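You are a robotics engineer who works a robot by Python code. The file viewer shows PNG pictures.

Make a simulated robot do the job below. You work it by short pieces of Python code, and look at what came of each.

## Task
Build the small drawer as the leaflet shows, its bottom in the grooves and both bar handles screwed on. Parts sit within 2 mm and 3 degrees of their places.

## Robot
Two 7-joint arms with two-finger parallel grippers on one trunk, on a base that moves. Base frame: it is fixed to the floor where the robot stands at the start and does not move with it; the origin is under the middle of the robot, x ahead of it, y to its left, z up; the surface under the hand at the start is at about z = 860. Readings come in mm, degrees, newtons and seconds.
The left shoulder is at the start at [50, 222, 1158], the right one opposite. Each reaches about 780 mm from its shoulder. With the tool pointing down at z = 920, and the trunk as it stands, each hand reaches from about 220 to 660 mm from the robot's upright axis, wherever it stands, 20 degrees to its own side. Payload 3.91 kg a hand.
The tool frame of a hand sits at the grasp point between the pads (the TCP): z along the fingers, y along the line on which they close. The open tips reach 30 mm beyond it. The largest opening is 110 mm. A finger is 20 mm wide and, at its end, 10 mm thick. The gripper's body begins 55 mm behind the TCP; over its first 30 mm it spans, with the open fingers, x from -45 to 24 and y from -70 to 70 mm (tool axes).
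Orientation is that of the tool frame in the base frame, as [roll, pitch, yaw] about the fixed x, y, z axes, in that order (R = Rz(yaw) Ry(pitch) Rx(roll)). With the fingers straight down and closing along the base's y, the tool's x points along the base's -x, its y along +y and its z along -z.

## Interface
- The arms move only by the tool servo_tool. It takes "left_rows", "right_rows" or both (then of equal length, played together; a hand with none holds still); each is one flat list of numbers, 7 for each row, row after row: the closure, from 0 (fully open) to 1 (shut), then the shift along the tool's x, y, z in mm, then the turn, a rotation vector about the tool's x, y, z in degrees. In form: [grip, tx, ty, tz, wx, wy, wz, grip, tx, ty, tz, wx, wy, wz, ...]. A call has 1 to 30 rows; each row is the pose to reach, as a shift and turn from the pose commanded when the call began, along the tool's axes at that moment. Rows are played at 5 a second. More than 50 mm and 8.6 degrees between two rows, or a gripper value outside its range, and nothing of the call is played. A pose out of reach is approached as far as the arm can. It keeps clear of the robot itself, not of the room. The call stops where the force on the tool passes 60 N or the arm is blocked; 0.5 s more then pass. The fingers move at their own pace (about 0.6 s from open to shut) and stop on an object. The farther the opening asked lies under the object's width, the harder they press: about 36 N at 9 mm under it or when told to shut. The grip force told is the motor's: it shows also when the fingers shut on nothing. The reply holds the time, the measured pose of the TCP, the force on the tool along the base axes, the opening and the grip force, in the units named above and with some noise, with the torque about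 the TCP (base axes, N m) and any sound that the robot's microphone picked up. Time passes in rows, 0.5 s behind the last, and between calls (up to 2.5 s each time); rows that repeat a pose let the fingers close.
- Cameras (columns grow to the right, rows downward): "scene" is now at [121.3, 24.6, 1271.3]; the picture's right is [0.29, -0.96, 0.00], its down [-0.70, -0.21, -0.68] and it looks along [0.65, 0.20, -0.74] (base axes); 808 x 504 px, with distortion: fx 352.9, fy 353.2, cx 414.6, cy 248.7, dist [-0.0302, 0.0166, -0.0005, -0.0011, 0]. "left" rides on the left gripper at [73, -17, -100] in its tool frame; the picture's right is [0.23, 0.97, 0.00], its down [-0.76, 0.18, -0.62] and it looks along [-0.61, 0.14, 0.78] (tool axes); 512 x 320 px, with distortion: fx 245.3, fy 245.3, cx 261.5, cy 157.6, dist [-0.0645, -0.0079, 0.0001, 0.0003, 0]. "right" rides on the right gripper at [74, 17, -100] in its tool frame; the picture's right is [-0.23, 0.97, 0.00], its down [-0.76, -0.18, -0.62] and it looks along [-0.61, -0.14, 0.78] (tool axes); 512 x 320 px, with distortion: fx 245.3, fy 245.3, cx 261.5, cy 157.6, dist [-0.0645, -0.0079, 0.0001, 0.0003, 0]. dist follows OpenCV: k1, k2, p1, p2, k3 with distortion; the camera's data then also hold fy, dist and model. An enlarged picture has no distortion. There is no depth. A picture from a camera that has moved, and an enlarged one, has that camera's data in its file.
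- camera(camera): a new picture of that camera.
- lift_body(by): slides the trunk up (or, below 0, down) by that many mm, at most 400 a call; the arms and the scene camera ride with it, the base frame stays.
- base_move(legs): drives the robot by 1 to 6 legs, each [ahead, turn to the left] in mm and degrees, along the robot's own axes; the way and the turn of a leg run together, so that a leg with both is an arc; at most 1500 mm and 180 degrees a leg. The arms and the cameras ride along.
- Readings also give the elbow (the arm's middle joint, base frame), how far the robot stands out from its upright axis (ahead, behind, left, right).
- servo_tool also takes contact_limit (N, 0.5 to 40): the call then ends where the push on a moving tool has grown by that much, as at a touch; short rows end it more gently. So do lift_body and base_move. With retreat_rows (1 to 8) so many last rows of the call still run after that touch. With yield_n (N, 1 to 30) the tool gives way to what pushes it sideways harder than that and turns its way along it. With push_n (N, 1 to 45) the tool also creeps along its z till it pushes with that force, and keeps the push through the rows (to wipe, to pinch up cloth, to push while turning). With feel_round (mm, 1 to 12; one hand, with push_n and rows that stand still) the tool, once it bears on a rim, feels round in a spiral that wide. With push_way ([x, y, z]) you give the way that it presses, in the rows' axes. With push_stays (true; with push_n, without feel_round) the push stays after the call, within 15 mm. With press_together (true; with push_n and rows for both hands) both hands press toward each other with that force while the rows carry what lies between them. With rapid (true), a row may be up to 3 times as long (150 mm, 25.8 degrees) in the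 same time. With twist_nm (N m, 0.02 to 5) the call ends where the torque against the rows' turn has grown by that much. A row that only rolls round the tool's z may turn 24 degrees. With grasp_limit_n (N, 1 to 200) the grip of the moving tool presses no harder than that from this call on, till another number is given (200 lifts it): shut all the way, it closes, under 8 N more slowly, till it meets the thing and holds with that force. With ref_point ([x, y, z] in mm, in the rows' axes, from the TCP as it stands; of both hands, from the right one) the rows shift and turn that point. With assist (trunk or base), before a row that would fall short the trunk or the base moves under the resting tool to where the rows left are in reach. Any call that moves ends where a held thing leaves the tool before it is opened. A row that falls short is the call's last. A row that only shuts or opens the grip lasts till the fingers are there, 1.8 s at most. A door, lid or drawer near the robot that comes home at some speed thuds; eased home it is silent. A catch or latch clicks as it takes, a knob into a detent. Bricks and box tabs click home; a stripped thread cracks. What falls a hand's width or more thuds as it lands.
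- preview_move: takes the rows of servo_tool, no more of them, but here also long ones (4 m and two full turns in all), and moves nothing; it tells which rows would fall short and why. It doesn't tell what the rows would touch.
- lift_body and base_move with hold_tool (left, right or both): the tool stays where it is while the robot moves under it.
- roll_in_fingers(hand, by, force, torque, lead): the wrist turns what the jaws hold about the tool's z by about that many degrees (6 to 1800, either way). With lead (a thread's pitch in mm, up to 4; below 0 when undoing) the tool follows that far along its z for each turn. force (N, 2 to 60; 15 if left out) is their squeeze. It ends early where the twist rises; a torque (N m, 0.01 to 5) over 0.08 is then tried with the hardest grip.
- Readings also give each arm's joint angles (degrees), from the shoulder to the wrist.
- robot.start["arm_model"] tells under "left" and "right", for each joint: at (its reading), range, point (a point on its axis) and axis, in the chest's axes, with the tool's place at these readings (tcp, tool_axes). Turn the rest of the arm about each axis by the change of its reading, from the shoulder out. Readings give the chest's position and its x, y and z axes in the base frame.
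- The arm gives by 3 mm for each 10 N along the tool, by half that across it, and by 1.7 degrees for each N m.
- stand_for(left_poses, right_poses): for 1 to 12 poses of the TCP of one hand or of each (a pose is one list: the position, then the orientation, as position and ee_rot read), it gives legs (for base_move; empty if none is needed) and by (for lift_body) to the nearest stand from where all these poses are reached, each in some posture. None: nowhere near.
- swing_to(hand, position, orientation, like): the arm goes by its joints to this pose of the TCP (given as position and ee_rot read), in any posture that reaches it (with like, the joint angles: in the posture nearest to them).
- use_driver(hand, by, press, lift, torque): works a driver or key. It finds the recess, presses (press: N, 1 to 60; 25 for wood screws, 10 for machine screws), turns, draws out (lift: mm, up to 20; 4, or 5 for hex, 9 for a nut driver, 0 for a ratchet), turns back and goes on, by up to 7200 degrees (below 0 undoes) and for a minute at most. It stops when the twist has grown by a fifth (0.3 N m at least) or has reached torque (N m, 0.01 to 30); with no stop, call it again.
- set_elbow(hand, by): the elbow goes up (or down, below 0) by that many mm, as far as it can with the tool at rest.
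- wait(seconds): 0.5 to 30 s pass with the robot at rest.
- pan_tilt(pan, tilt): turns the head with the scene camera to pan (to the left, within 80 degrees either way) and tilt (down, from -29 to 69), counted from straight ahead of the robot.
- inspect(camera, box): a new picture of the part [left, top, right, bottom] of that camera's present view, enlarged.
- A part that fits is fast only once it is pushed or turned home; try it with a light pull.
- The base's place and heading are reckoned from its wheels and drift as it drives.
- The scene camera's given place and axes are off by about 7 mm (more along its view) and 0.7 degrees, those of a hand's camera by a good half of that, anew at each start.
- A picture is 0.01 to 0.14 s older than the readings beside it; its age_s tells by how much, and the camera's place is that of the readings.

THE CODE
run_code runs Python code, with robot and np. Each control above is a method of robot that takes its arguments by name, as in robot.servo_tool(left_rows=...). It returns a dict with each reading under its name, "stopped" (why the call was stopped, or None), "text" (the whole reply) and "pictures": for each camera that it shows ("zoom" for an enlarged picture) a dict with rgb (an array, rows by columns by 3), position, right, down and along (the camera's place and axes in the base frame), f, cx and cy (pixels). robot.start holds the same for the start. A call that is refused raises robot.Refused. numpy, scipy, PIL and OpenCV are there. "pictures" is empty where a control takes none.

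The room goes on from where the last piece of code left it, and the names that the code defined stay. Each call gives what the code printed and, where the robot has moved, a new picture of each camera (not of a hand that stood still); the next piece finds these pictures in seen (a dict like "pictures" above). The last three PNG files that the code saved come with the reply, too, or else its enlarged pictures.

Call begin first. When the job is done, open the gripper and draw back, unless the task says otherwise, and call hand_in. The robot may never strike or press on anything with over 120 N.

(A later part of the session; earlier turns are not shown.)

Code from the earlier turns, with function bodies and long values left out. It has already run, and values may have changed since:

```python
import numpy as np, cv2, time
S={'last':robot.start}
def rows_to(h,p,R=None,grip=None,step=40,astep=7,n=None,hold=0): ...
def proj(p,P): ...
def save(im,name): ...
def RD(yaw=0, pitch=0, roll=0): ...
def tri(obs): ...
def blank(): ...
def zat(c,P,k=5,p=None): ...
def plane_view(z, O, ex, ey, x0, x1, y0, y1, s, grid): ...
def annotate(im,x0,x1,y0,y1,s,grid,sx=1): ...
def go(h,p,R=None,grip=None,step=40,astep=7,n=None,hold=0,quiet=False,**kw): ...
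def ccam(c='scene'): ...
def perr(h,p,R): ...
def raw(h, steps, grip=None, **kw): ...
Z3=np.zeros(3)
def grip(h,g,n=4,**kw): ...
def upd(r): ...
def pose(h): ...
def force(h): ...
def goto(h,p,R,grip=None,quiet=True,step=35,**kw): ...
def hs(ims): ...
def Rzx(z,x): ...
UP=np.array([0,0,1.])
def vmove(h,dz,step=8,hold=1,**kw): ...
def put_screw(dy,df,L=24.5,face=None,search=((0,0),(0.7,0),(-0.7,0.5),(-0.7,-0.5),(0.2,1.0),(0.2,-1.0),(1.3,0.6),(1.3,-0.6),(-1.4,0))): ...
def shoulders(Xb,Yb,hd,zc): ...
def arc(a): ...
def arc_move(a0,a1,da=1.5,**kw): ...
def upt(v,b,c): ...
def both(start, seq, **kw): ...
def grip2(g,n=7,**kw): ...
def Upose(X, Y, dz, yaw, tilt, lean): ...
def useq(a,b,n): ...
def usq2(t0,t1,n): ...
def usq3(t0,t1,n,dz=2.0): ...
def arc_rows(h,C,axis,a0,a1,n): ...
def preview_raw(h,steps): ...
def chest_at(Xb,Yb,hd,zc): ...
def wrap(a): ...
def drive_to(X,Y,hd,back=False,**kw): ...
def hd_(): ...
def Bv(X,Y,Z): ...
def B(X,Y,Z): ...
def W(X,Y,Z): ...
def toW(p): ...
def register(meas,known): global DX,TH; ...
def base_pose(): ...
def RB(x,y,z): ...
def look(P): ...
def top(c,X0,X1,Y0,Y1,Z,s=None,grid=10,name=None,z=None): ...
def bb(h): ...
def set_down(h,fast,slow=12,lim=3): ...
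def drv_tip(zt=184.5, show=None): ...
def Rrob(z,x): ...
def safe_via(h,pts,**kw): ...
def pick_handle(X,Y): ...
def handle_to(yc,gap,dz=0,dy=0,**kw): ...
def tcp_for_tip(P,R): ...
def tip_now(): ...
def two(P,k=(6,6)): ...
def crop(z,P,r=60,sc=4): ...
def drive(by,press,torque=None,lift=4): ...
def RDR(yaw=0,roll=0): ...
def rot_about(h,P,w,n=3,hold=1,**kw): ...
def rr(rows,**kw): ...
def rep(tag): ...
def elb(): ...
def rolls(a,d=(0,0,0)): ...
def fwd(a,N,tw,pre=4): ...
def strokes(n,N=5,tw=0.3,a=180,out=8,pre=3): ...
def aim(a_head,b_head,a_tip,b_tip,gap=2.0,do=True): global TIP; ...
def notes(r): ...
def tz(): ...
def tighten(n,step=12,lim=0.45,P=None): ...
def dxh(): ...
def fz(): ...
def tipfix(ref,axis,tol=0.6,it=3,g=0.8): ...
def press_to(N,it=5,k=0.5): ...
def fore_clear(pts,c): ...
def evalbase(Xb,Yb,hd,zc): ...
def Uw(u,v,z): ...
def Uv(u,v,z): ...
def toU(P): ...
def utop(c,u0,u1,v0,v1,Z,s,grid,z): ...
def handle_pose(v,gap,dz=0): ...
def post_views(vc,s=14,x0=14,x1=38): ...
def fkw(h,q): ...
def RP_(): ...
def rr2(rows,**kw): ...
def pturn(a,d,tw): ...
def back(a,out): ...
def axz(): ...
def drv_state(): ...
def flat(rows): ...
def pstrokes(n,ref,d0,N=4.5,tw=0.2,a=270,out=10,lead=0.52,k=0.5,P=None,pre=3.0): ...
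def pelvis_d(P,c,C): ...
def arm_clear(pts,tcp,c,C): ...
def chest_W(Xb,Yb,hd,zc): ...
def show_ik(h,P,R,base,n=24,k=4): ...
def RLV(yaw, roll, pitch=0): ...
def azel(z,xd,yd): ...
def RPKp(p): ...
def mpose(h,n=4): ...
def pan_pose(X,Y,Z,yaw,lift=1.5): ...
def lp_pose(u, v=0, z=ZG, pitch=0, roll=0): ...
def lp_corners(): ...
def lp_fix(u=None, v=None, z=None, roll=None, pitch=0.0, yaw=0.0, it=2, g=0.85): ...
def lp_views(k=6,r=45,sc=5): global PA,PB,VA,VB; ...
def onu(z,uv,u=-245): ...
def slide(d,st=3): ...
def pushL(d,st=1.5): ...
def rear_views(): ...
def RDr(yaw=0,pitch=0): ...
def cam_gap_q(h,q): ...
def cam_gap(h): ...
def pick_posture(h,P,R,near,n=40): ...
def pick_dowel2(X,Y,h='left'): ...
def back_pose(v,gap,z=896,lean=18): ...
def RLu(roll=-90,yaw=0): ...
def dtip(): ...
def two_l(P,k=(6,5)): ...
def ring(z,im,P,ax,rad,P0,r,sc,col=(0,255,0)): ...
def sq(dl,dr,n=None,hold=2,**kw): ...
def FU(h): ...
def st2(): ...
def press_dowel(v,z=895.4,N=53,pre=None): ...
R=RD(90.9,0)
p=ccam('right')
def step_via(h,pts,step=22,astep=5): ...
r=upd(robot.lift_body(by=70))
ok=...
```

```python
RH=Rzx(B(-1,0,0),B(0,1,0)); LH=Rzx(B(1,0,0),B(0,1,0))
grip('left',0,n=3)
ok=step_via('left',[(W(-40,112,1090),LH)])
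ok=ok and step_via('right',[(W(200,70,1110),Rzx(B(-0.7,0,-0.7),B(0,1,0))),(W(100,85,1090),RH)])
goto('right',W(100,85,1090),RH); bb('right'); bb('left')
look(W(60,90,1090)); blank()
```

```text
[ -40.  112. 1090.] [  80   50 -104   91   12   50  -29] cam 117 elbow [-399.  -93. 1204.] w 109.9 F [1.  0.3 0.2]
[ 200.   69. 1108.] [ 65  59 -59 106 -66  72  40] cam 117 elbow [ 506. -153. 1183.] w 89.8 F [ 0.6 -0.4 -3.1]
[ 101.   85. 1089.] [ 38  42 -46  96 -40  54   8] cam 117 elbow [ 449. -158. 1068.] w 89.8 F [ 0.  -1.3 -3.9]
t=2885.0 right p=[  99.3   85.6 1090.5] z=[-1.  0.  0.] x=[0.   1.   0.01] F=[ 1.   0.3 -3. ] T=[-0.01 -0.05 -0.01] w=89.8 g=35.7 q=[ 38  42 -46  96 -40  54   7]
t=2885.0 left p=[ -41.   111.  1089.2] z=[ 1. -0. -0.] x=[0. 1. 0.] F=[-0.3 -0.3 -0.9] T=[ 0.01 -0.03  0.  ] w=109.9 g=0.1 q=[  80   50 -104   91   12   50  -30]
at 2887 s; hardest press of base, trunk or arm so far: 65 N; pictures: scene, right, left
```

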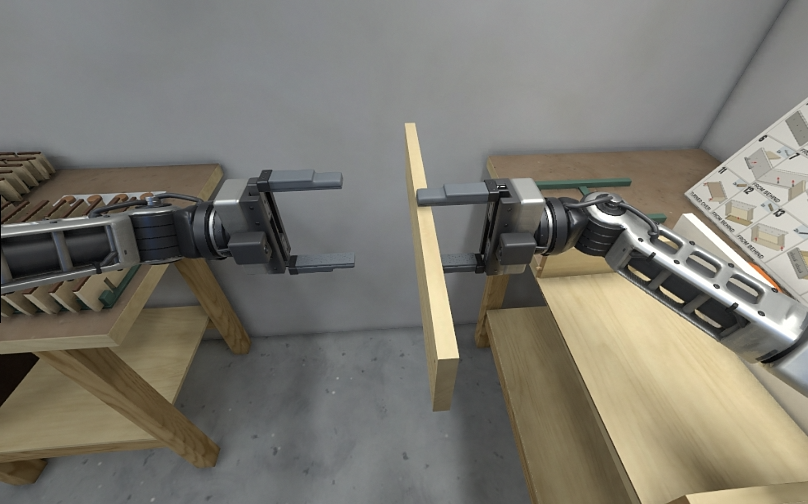

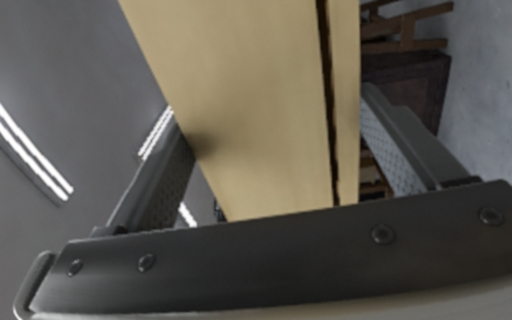

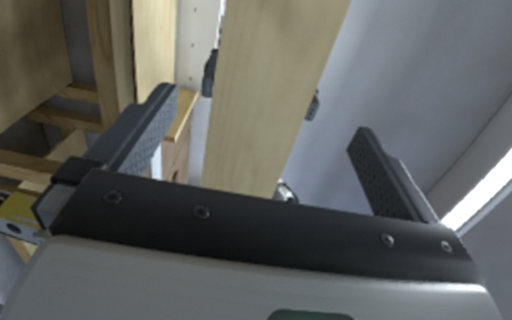

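```python
goto('left',W(25,112.5,1090.3),LH,step=15); bb('left')
p=ccam('scene')
a=top('scene',20,150,-120,300,1135.3,s=2.2,grid=10,z=p)
z=zat('scene',W(65,100,1140),4); b=top('scene',20,130,60,140,1148,s=6,grid=10,z=z)
save(a,'a'); save(b,'b')
zl=ccam('left'); pl,Rl=pose('left')
save(annotate(plane_view(zl,W(69.2,0,0),B(0,-1,0),UP,-180,-40,1020,1160,4,10),-180,-40,1020,1160,4,10,-1),'c')
```

```text
t=2888.4 left p=[  25.6  112.7 1090. ] z=[ 1. -0. -0.] x=[0. 1. 0.] F=[ 0.2 -0.2  0.3] T=[-0.03  0.    0.01] w=109.9 g=0.0 q=[  79   42 -103   91   15   42  -31]
at 2888 s; hardest press of base, trunk or arm so far: 65 N; pictures: scene, left, a.png, b.png, c.png
```

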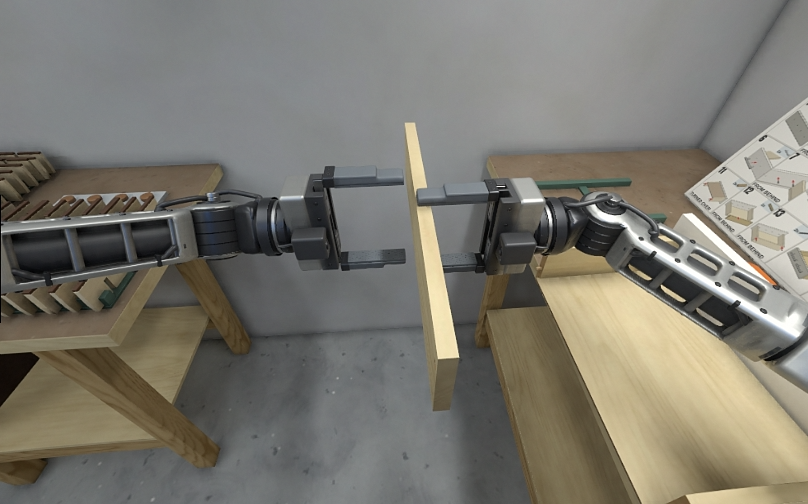

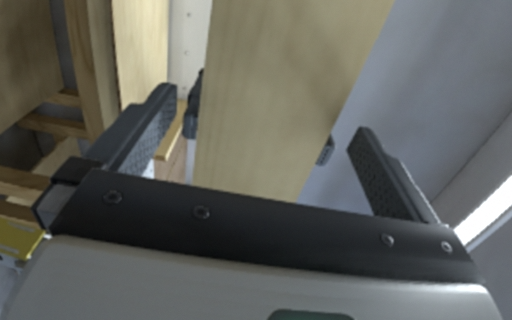

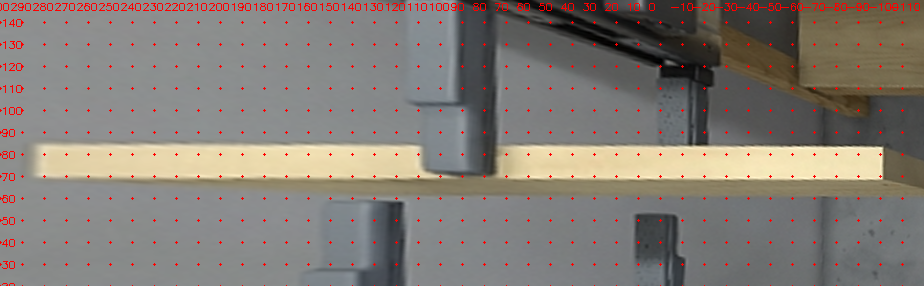

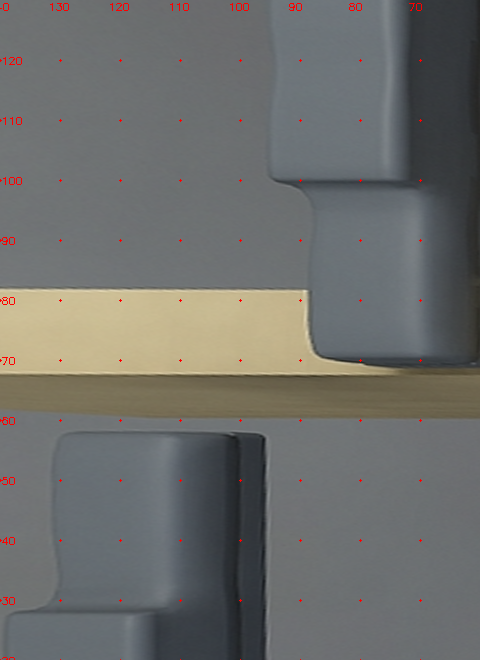

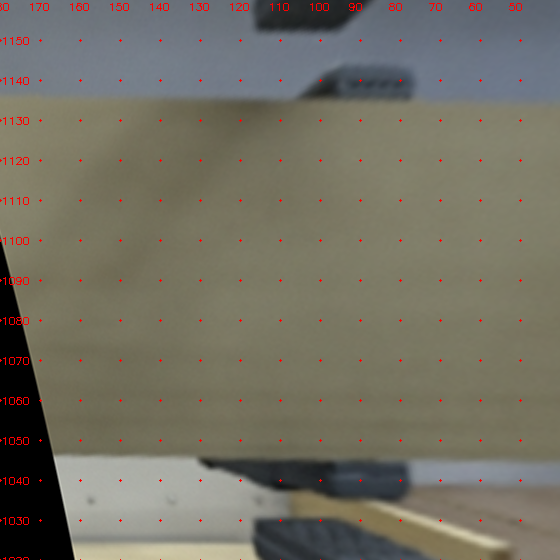

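```python
r=raw('left',[(B(3.65*(i+1),0.06*(i+1),0.03*(i+1)),[0,0,0]) for i in range(10)]+[(B(36.5,0.6,0.3),Z3)],contact_limit=5); bb('left')
if not r['stopped']:
    grip('left',1,n=6); bb('left'); bb('right')
    assert 86<S['st']['left_gripper_width']<92
    grip('right',0,n=4); bb('left')
    raw('right',[(B(d,0,0),Z3) for d in (4,10,20,35,55,80,80)]); bb('left')
p=ccam('scene')
a=top('scene',20,150,-120,300,1135.3,s=2.2,grid=10,z=p); save(a,'a')
```

```text
t=2890.7 left p=[  61.5  113.6 1091.7] z=[ 1. -0. -0.] x=[0. 1. 0.] F=[ 0.6  0.5 -0.5] T=[-0.01  0.01 -0.01] w=109.9 g=0.1 q=[  78   36 -101   90   16   38  -31]
t=2892.3 left p=[  62.6  113.6 1090.8] z=[ 1.  0. -0.] x=[-0.  1.  0.] F=[1.  1.7 0. ] T=[-0.03  0.02  0.04] w=89.6 g=36.1 q=[  78   37 -101   90   16   37  -31]
t=2892.3 right p=[  99.2   85.6 1090.8] z=[-1. -0.  0.] x=[-0.    1.    0.01] F=[ 0.3 -1.6 -4.6] T=[-0.02 -0.05  0.01] w=89.8 g=35.7 q=[ 39  42 -48  96 -39  53   7]
t=2893.5 left p=[  62.5  114.  1090.3] z=[ 1. -0. -0.] x=[0. 1. 0.] F=[ 0.6 -0.5 -0.3] T=[0.06 0.04 0.  ] w=89.6 g=35.8 q=[  78   36 -101   90   15   38  -31]
t=2895.1 left p=[  62.5  114.  1090.3] z=[ 1. -0. -0.] x=[0. 1. 0.] F=[-0.2  0.2  0.1] T=[ 0.09  0.07 -0.02] w=89.6 g=36.0 q=[  78   36 -101   90   15   38  -31]
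at 2895 s; hardest press of base, trunk or arm so far: 65 N; pictures: scene, right, left, a.png
```

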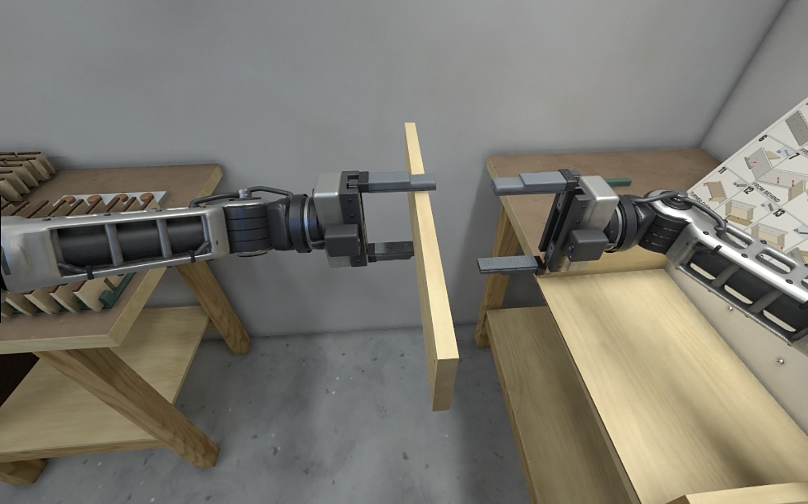

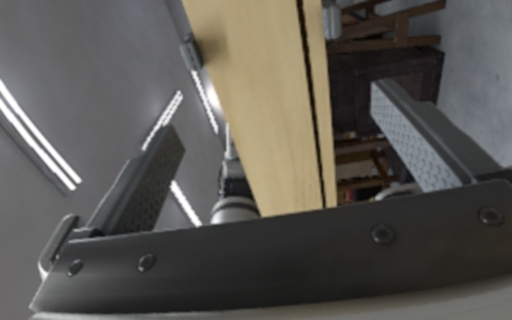

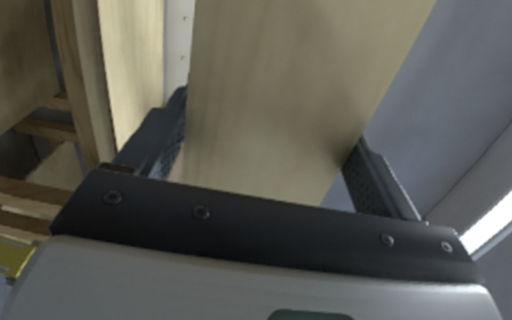

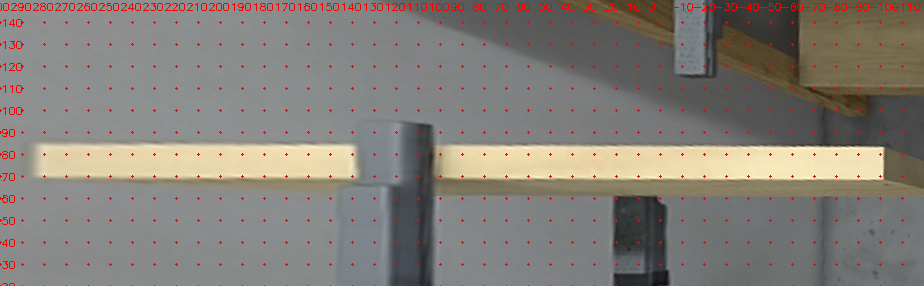

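```python
pl,Rl=pose('left')
BKo=np.array([-22.0,0.0,21.7])   # middle of the back's inner face in the left tool
ok=step_via('right',[(W(260,70,1130),Rzx(B(-0.7,0,-0.7),B(0,1,0))),(W(330,40,1140),RD(-90,0))],step=30,astep=7)
r=upd(robot.base_move(legs=[[35,0],[0,-12]])); notes(r); print(np.round(base_pose(),1))
look(Uw(-245,20,920)); bb('left'); bb('right')
im=top('scene',260,600,-230,250,950,s=2,grid=10); save(im,'a')
```

```text
[ 260.   72. 1131.] [ 63  64 -51 101 -61  81  34] cam 117 elbow [ 522. -179. 1190.] w 109.7 F [-0.5  0.6  0.2]
[ 330.   40. 1141.] [ 84  63 -65 111 -85 109  47] cam 117 elbow [ 514. -158. 1236.] w 109.7 F [-0.9 -0.8 -0.2]
[  35.3 -318.5   76.9]
t=2902.6 left p=[ 160.   130.9 1091.8] z=[ 0.98 -0.21 -0.  ] x=[0.21 0.98 0.  ] F=[-0.9 -0.7 -3. ] T=[ 0.09  0.01 -0.03] w=89.6 g=36.0 q=[  78   36 -101   90   15   37  -31]
t=2902.6 right p=[ 407.1    2.8 1141.3] z=[-0. -0. -1.] x=[ 0.21  0.98 -0.  ] F=[-0.1  0.1 -0.1] T=[ 0.    0.   -0.05] w=109.7 g=0.0 q=[ 84  63 -65 111 -86 109  47]
at 2903 s; hardest press of base, trunk or arm so far: 65 N; pictures: scene, right, left, a.png
```

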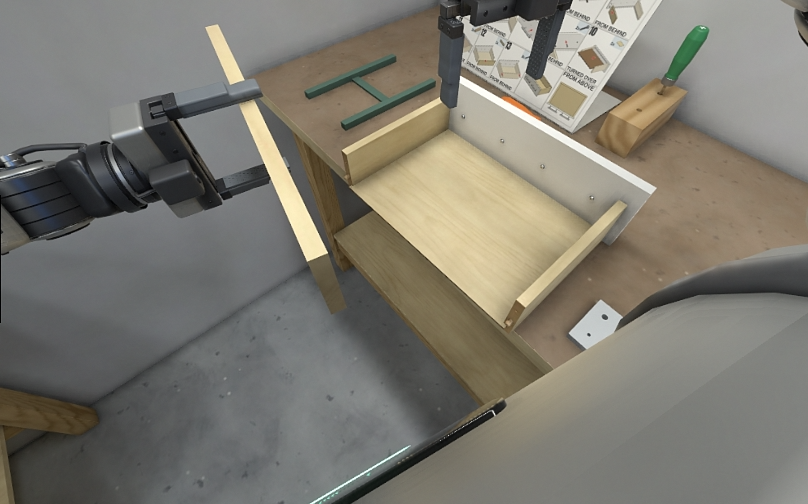

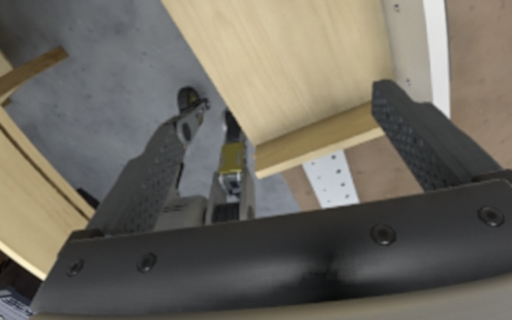

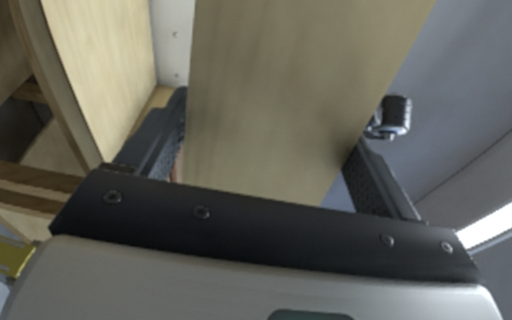

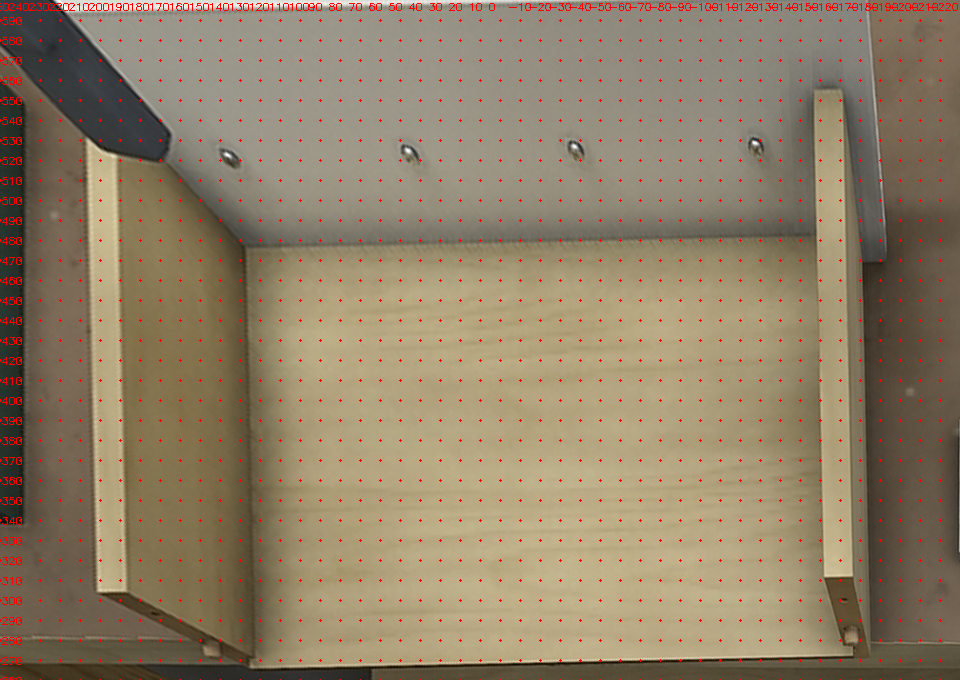

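```python
U0=np.array([551.6,17.5]); UY=1.25; UR=-243.5
def bk_pose(gap,v=0,z=905): 
    R=RLu(); return Uw(UR-gap,v,z)-R@BKo,R
def bk(l,up=0,n=0):
    p,R=pose('left'); return p+R@(BKo+np.array([l,up,n],float))
ok=step_via('left',[bk_pose(100,20,1000),bk_pose(55,0,906)])
p,R=bk_pose(17); goto('left',p,R,step=8); bb('left')
print('holes',toU(bk(182,-9.4)).round(1),toU(bk(-182,-9.4)).round(1))
ok=step_via('right',[(W(340,-60,1040),RD(-90,0))],step=30,astep=7)
PR=Uw(UR-8,-182,940)
zs=zat('scene',PR,6); zr=zat('right',PR,3.5)
save(hs([crop(zs,PR,r=110,sc=3),crop(zr,PR,r=110,sc=3)]),'a')
```

```text
[ 186.   52. 1001.] [ 45  35 -82 103  17  12 -57] cam 117 elbow [-282.   -7. 1063.] w 89.6 F [-0.4  0.1 -3.9]
[230.  32. 905.] [ 35  21 -82  82  12  21 -63] cam 117 elbow [-222.  -35. 1013.] w 89.6 F [ 0.1  0.1 -3. ]
t=2907.1 left p=[269.1  33.8 905.5] z=[1.   0.02 0.  ] x=[-0.02  1.    0.  ] F=[-0.4 -0.6 -3.4] T=[0.05 0.07 0.01] w=89.6 g=36.2 q=[ 37  14 -84  75  14  20 -65]
holes [-260.1  182.5  896.7] [-260.7 -181.5  895.3]
[ 340.  -59. 1041.] [ 75  67 -76 133 -94  94  51] cam 117 elbow [ 552. -253. 1216.] w 109.7 F [-0.2 -0.1 -0.2]
at 2909 s; hardest press of base, trunk or arm so far: 65 N; pictures: scene, right, left, a.png
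```

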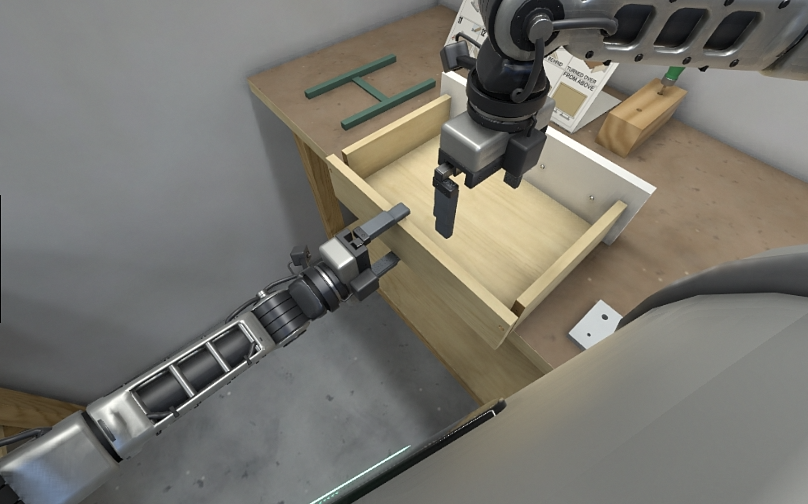

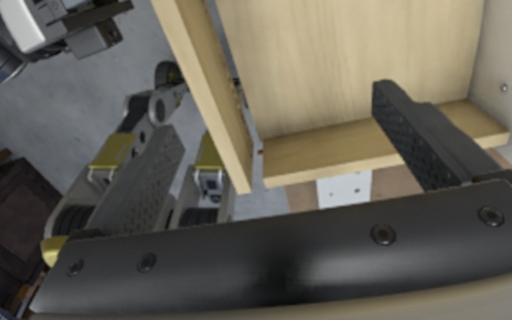

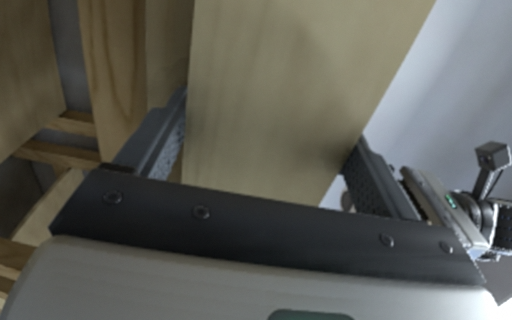

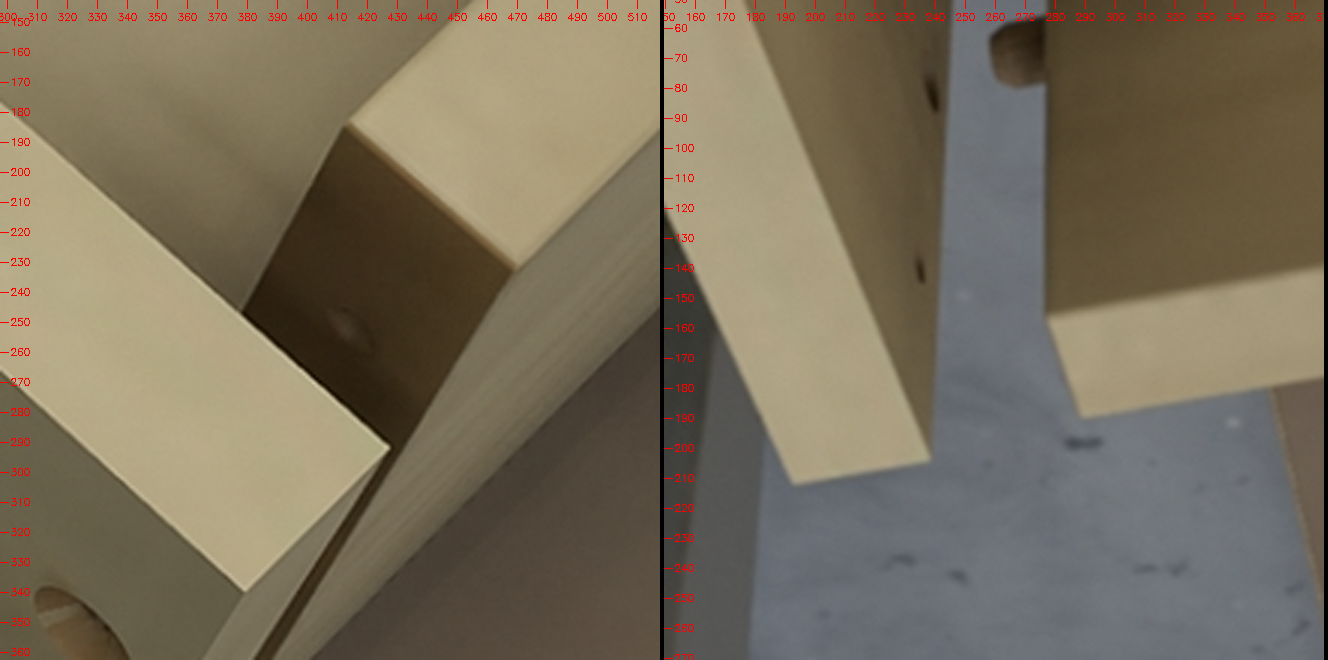

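```python
def uncrop(z,P,px,r,sc,off=0):
    u=proj(z,P); x,y=int(round(u[0])),int(round(u[1])); return (x-r+(px[0]-off+.5)/sc-.5,y-r+(px[1]+.5)/sc-.5)
def tri2(za,zb,P,pa,pb,r=110,sc=3):
    return toU(tri([(za,uncrop(za,P,pa,r,sc)),(zb,uncrop(zb,P,pb,r,sc,2*r*sc+4))]))
so=tri2(zs,zr,PR,(517,269),(1082,419)); si=tri2(zs,zr,PR,(347,122),(1046,315)); bi=tri2(zs,zr,PR,(390,448),(931,460)); bo=tri2(zs,zr,PR,(245,592),(793,485))
print(so.round(1),si.round(1),bi.round(1),bo.round(1)); dR=so-bi; print('right: side - back',dR.round(2))
ok=step_via('right',[(W(335,190,1040),RD(-90,0))],step=30,astep=7)
PL=Uw(UR-8,182,940)
zs=zat('scene',PL,6); zr=zat('right',PL,3.5)
save(hs([crop(zs,PL,r=110,sc=3),crop(zr,PL,r=110,sc=3)]),'a')
```

```text
[-243.6 -188.4  948.6] [-243.5 -173.8  948.3] [-260.2 -190.7  948.5] [-275.2 -190.7  948.7]
right: side - back [16.58  2.28  0.03]
[ 334.  188. 1040.] [  82   26  -78   66 -100   95   25] cam 117 elbow [ 435.  -82. 1210.] w 109.7 F [ 0.3 -0.1 -0.4]
at 2911 s; hardest press of base, trunk or arm so far: 65 N; pictures: scene, right, a.png
```

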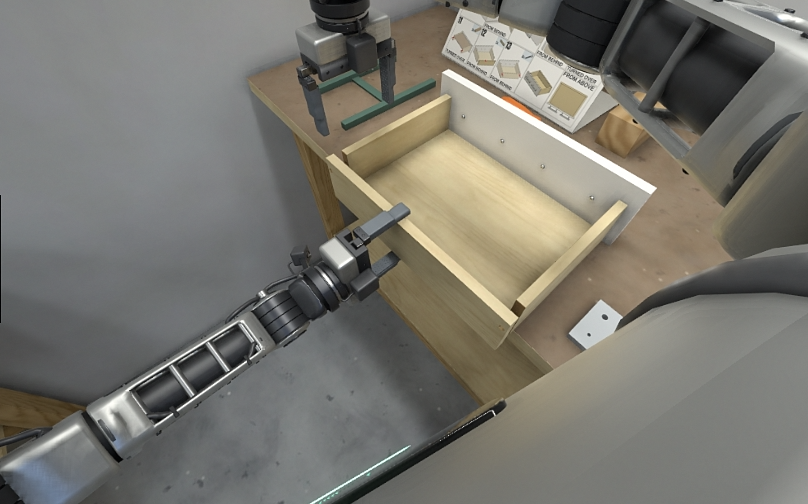

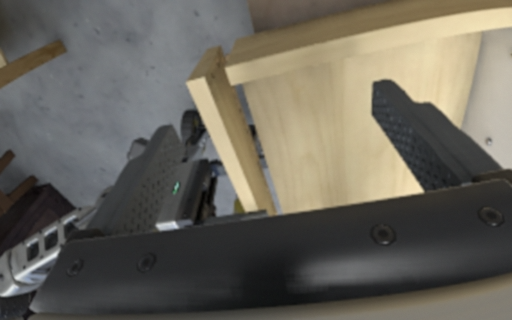

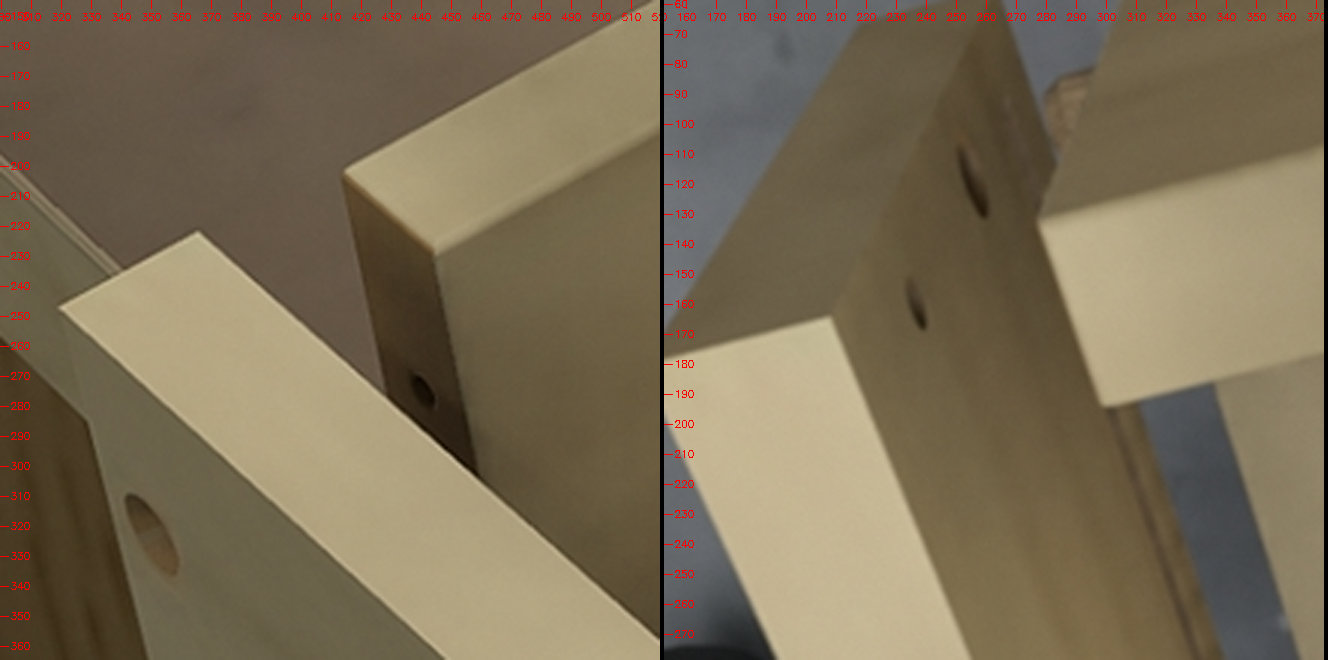

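```python
so=tri2(zs,zr,PL,(343,170),(1037,218)); si=tri2(zs,zr,PL,(436,255),(1102,407)); bi=tri2(zs,zr,PL,(199,231),(831,316))
print(so.round(1),si.round(1),bi.round(1)); dL=so-bi; print('left: side - back',dL.round(2)); bb('left'); blank()
```

```text
[-242.7  191.3  947.9] [-242.9  176.5  947.6] [-259.1  189.3  951.4]
left: side - back [16.37  1.95 -3.53]
t=2911.0 left p=[268.8  33.9 905.6] z=[ 1.    0.02 -0.  ] x=[-0.02  1.    0.  ] F=[-0.3  1.1 -3.4] T=[ 0.06  0.01 -0.01] w=89.6 g=35.8 q=[ 37  14 -84  75  14  20 -65]
at 2911 s; hardest press of base, trunk or arm so far: 65 N; pictures: none, as the robot has not moved
```

```python
d=Uv(6,1.7,-1.95); w=Uv(-0.54,0,0)
raw('left',[(d*min(i+1,4)/4,w*min(i+1,4)/4) for i in range(7)]); bb('left')
PL=Uw(UR-5,182,940)
zs=zat('scene',PL,6); zr=zat('right',PL,3.5)
save(hs([crop(zs,PL,r=110,sc=3),crop(zr,PL,r=110,sc=3)]),'a')
```

```text
t=2912.4 left p=[276.9  36.6 904.1] z=[ 1.    0.02 -0.  ] x=[-0.02  1.   -0.01] F=[-1.1 -0.6 -2.6] T=[0.07 0.05 0.02] w=89.6 g=35.8 q=[ 38  13 -84  74  14  21 -64]
at 2912 s; hardest press of base, trunk or arm so far: 65 N; pictures: scene, left, a.png
```

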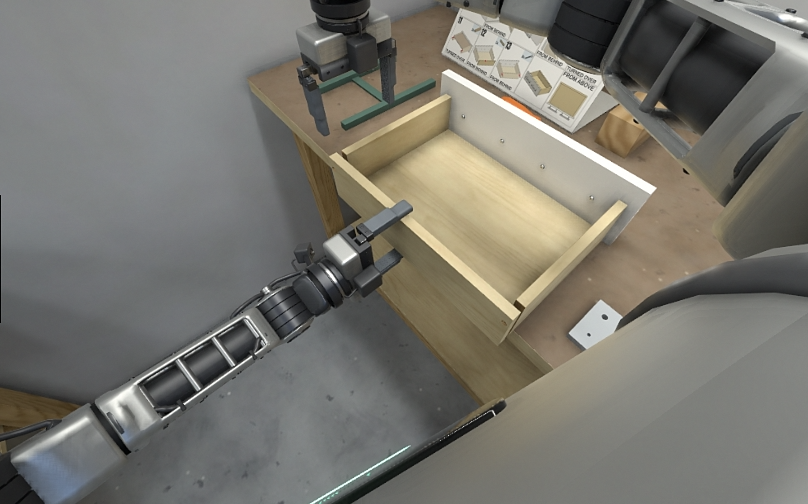

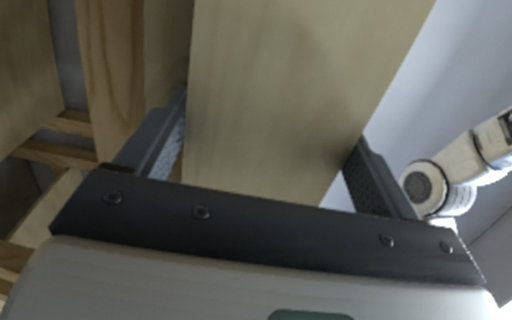

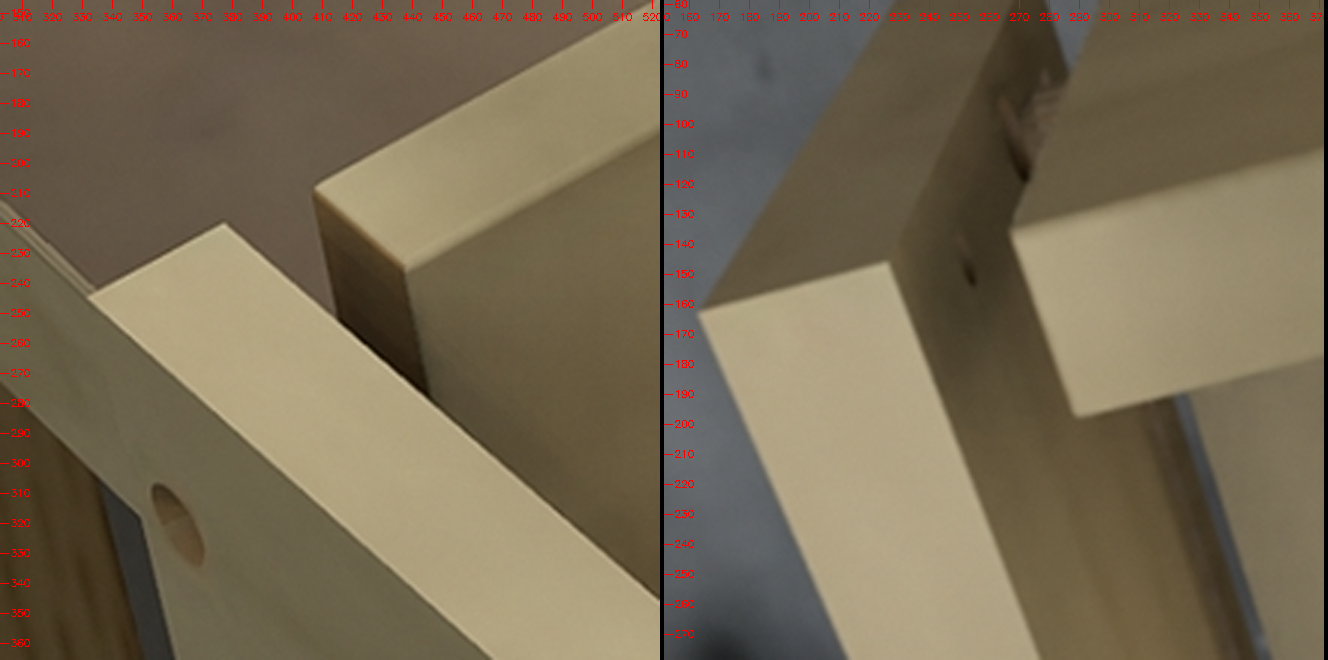

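```python
so=tri2(zs,zr,PL,(313,186),(1009,228)); bi=tri2(zs,zr,PL,(224,222),(889,260))
dL=so-bi; print('left: side - back',dL.round(2))
ok=step_via('right',[(W(335,-60,1040),RD(-90,0))],step=30,astep=7)
PR=Uw(UR-5,-182,940)
zs=zat('scene',PR,6); zr=zat('right',PR,3.5)
save(hs([crop(zs,PR,r=110,sc=3),crop(zr,PR,r=110,sc=3)]),'a')
```

```text
left: side - back [ 9.24 -0.31 -0.88]
[ 334.  -59. 1042.] [ 74  66 -75 133 -94  95  52] cam 117 elbow [ 551. -251. 1210.] w 109.7 F [-0.9  0.9  0. ]
at 2915 s; hardest press of base, trunk or arm so far: 65 N; pictures: scene, right, a.png
```

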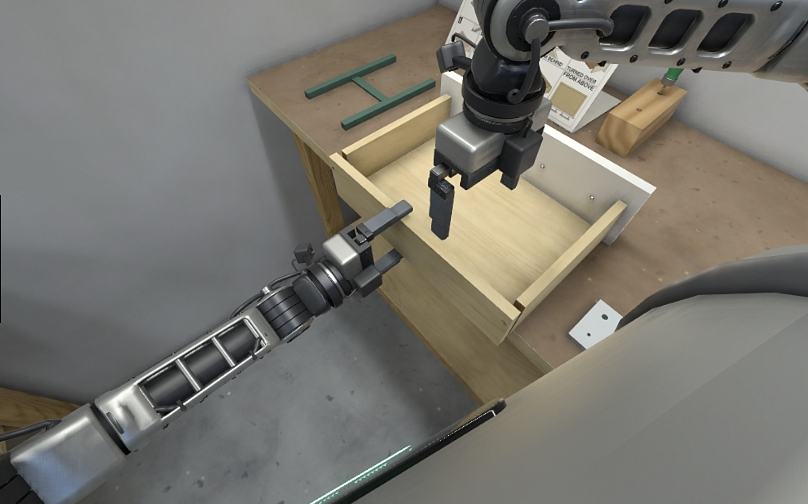

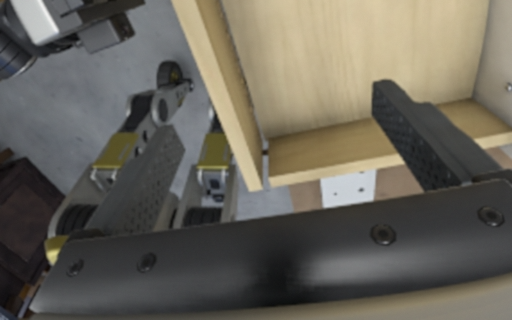

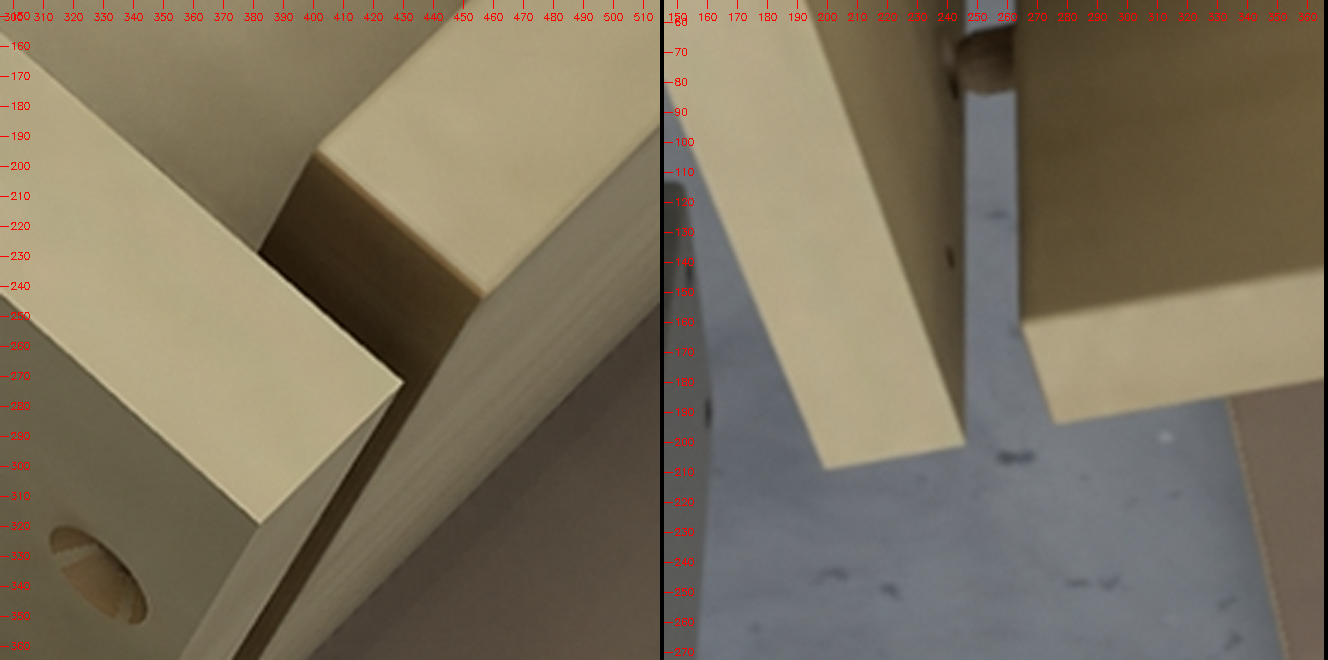

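```python
so=tri2(zs,zr,PR,(485,298),(1055,426)); bi=tri2(zs,zr,PR,(404,382),(965,445))
dR=so-bi; print('right: side - back',dR.round(2))
m=(dL+dR)/2; roll=np.degrees((dL[2]-dR[2])/379); print(m,roll)
d=Uv(0,m[1],m[2]); w=Uv(roll,0,0)
raw('left',[(d,w)]*3); bb('left')
r=raw('left',[(Uv(0.4*(i+1),0,0),Z3) for i in range(14)]+[(Uv(5.6,0,0),Z3)]*2,contact_limit=5); bb('left')
zs=zat('scene',PR,6); zr=zat('right',PR,3.5); zs2=zat('scene',PL,6)
save(hs([crop(zs,PR,r=110,sc=2),crop(zr,PR,r=110,sc=2),crop(zs2,PL,r=110,sc=2)]),'a')
```

```text
right: side - back [ 9.35  0.13 -0.56]
[ 9.3  -0.09 -0.72] -0.04844860125780928
t=2915.4 left p=[275.6  35.8 903.5] z=[ 1.    0.02 -0.  ] x=[-0.02  1.   -0.01] F=[-0.3  0.  -2.7] T=[0.12 0.06 0.03] w=89.6 g=35.3 q=[ 38  13 -84  74  14  21 -64]
t=2918.8 left p=[280.9  36.5 904.8] z=[1.   0.02 0.  ] x=[-0.02  1.   -0.01] F=[ 0.8  1.8 -1. ] T=[ 0.03 -0.    0.04] w=89.6 g=35.7 q=[ 38  12 -84  73  14  21 -64]
at 2919 s; hardest press of base, trunk or arm so far: 65 N; pictures: scene, left, a.png
```

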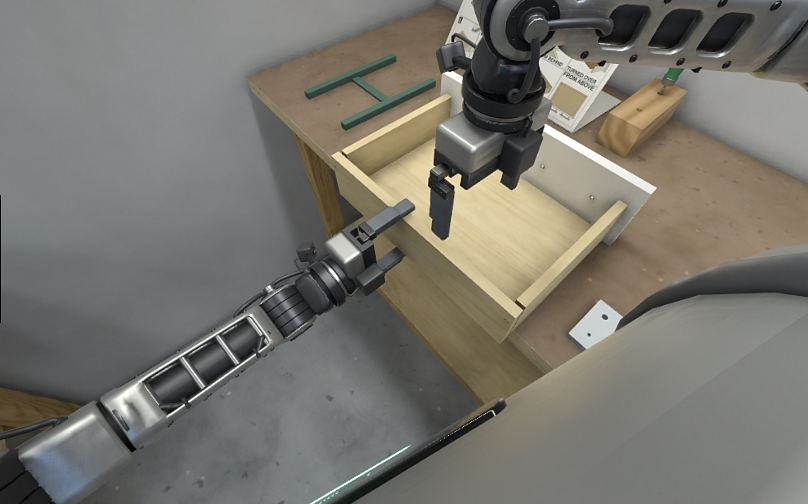

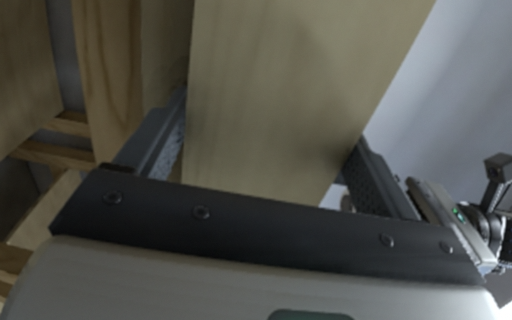

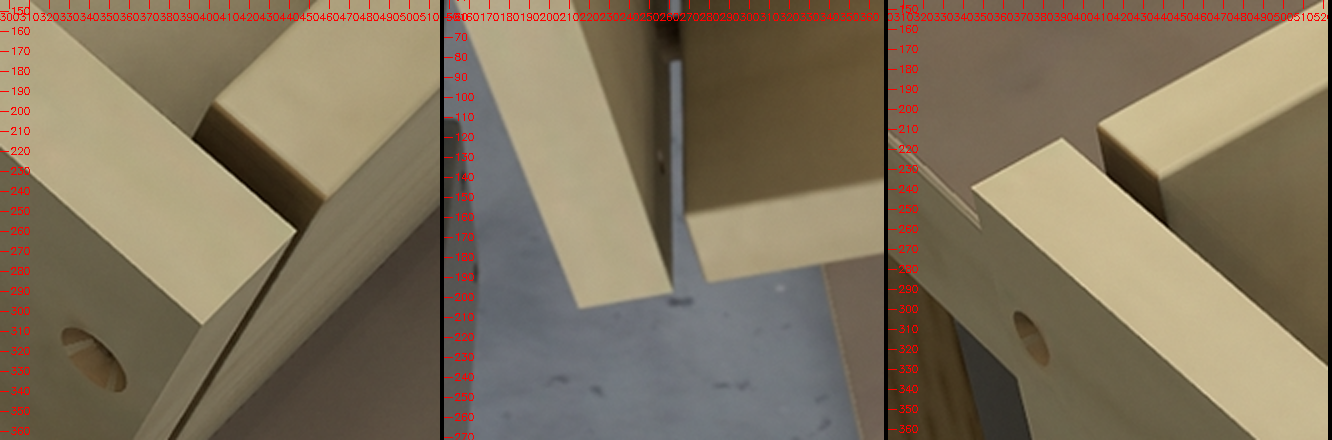

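```python
grip('right',1,n=4)
p,R=back_pose(0,14)
ok=step_via('right',[(W(420,-20,1100),RD(-50,0)),(p+UP*150+B(10,0,0),R),(p+UP*75,R)],step=30,astep=7)
goto('right',p+UP*70,R)
z=ccam('right'); save(cv2.resize(z['rgb'],None,fx=1.5,fy=1.5),'a')
r=go('right',p,R,step=5,contact_limit=4); bb('right')
if not r['stopped']:
    r=raw('right',[(Uv(-0.8*k,0,0),Z3) for k in range(1,26)],contact_limit=2); st2()
```

```text
[ 422.  -20. 1099.] [ 80  70 -69 116 -88 102  -8] cam 117 elbow [ 556. -270. 1233.] w 0.0 F [-0.6 -0.7  0.2]
[ 610.   16. 1071.] [  79   65  -70   60  -82  103 -109] cam 113 elbow [ 548. -243. 1224.] w 0.0 F [-0.7 -0.1 -0.6]
[602.  19. 999.] [  70   64  -71   60  -81   93 -110] cam 115 elbow [ 549. -242. 1197.] w 0.0 F [ 0.1  0.9 -0.6]
t=2928.9 right p=[604.   18.7 920.4] z=[-0.31 -0.02 -0.95] x=[-0.95 -0.03  0.31] F=[-0.3  0.  -0.7] T=[-0.03  0.02  0.  ] w=0.0 g=25.8 q=[  62   60  -72   52  -81   85 -117]
t=2928.9 right p=[604.   18.7 920.4] z=[-0.31 -0.02 -0.95] x=[-0.95 -0.03  0.31] F=[-0.3  0.  -0.7] T=[-0.03  0.02  0.  ] w=0.0 g=25.8 q=[  62   60  -72   52  -81   85 -117]
   ! stopped in row 22 (right hand): the force on the tool changed by as much as was asked; the commanded pose now lies on the row's line, as far along as the tool got
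L [-270.1   24.6  904.9] F [-0.5  1.  -3.5] w 89.6 | R [ 37.8   0.7 920.7] F [0.8 0.1 0.6]
at 2934 s; hardest press of base, trunk or arm so far: 65 N; pictures: scene, right, a.png
```

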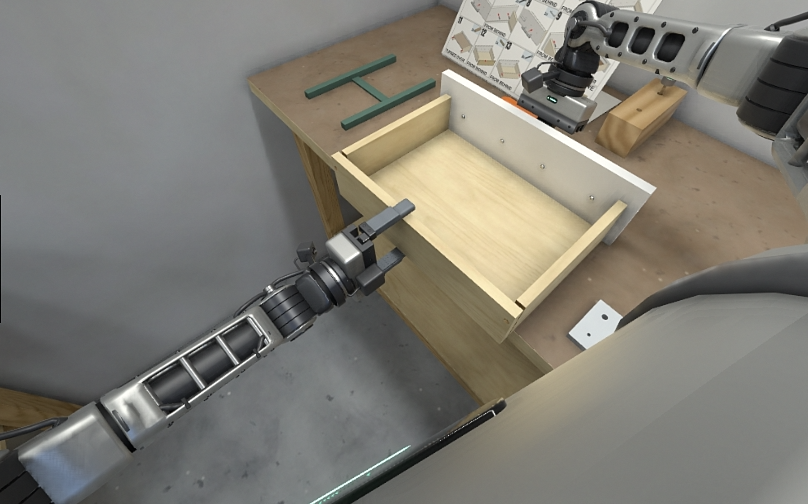

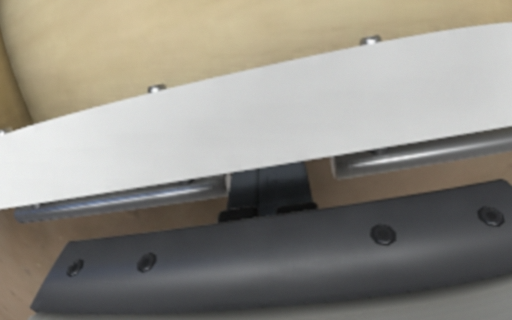

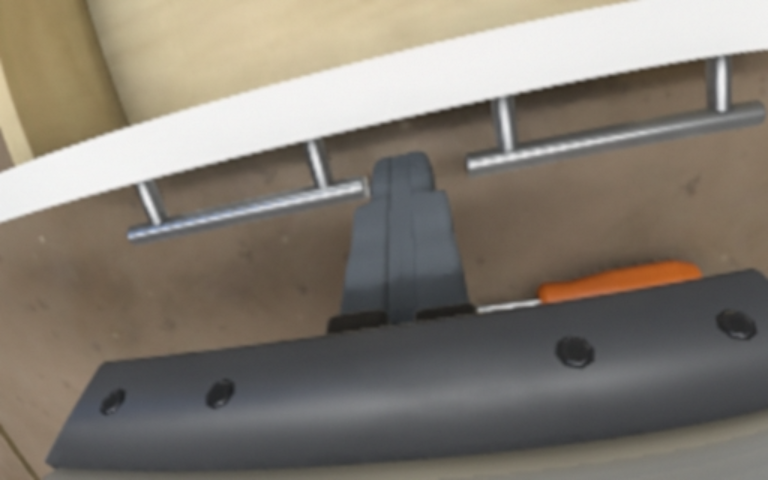

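```python
tr=np.zeros(3)
for i in range(6):
    sq(Uv(2.6,0,0),Uv(-1.7,0,-0.15)); tr+=Uv(-1.7,0,-0.15)
    if FU('left')[0]<-17: break
def joints():
    PR=Uw(UR-5,-182,940); PL=Uw(UR-5,182,940); p=ccam('scene')
    a=zat('scene',PR,6,p); b=zat('scene',PL,6,p)
    return hs([crop(b,PL,r=110,sc=3),crop(a,PR,r=110,sc=3)])
save(joints(),'a')
```

```text
L [-270.6   24.2  905.2] F [-5.1 -0.4 -6.5] w 89.6 | R [ 38.2  -0.4 919.6] F [ 3.3 -0.  -0.3]
L [-269.    24.5  904.4] F [-9.7  0.2 -6.6] w 89.6 | R [ 37.   -0.9 920.9] F [ 6.6  0.3 -0.1]
L [-267.7   25.7  904.3] F [-12.5  -0.2  -4.4] w 89.6 | R [ 36.6  -1.3 920.6] F [ 9.8 -0.1  0.2]
L [-267.5   25.4  904.7] F [-16.5  -1.6  -3.5] w 89.6 | R [ 38.5  -2.7 920.2] F [14.   0.1 -0.2]
L [-265.6   25.7  904.4] F [-21.5  -1.9  -2.1] w 89.6 | R [ 38.1  -1.9 920.9] F [18.2  1.5  1.2]
at 2939 s; hardest press of base, trunk or arm so far: 65 N; pictures: scene, left, a.png
```

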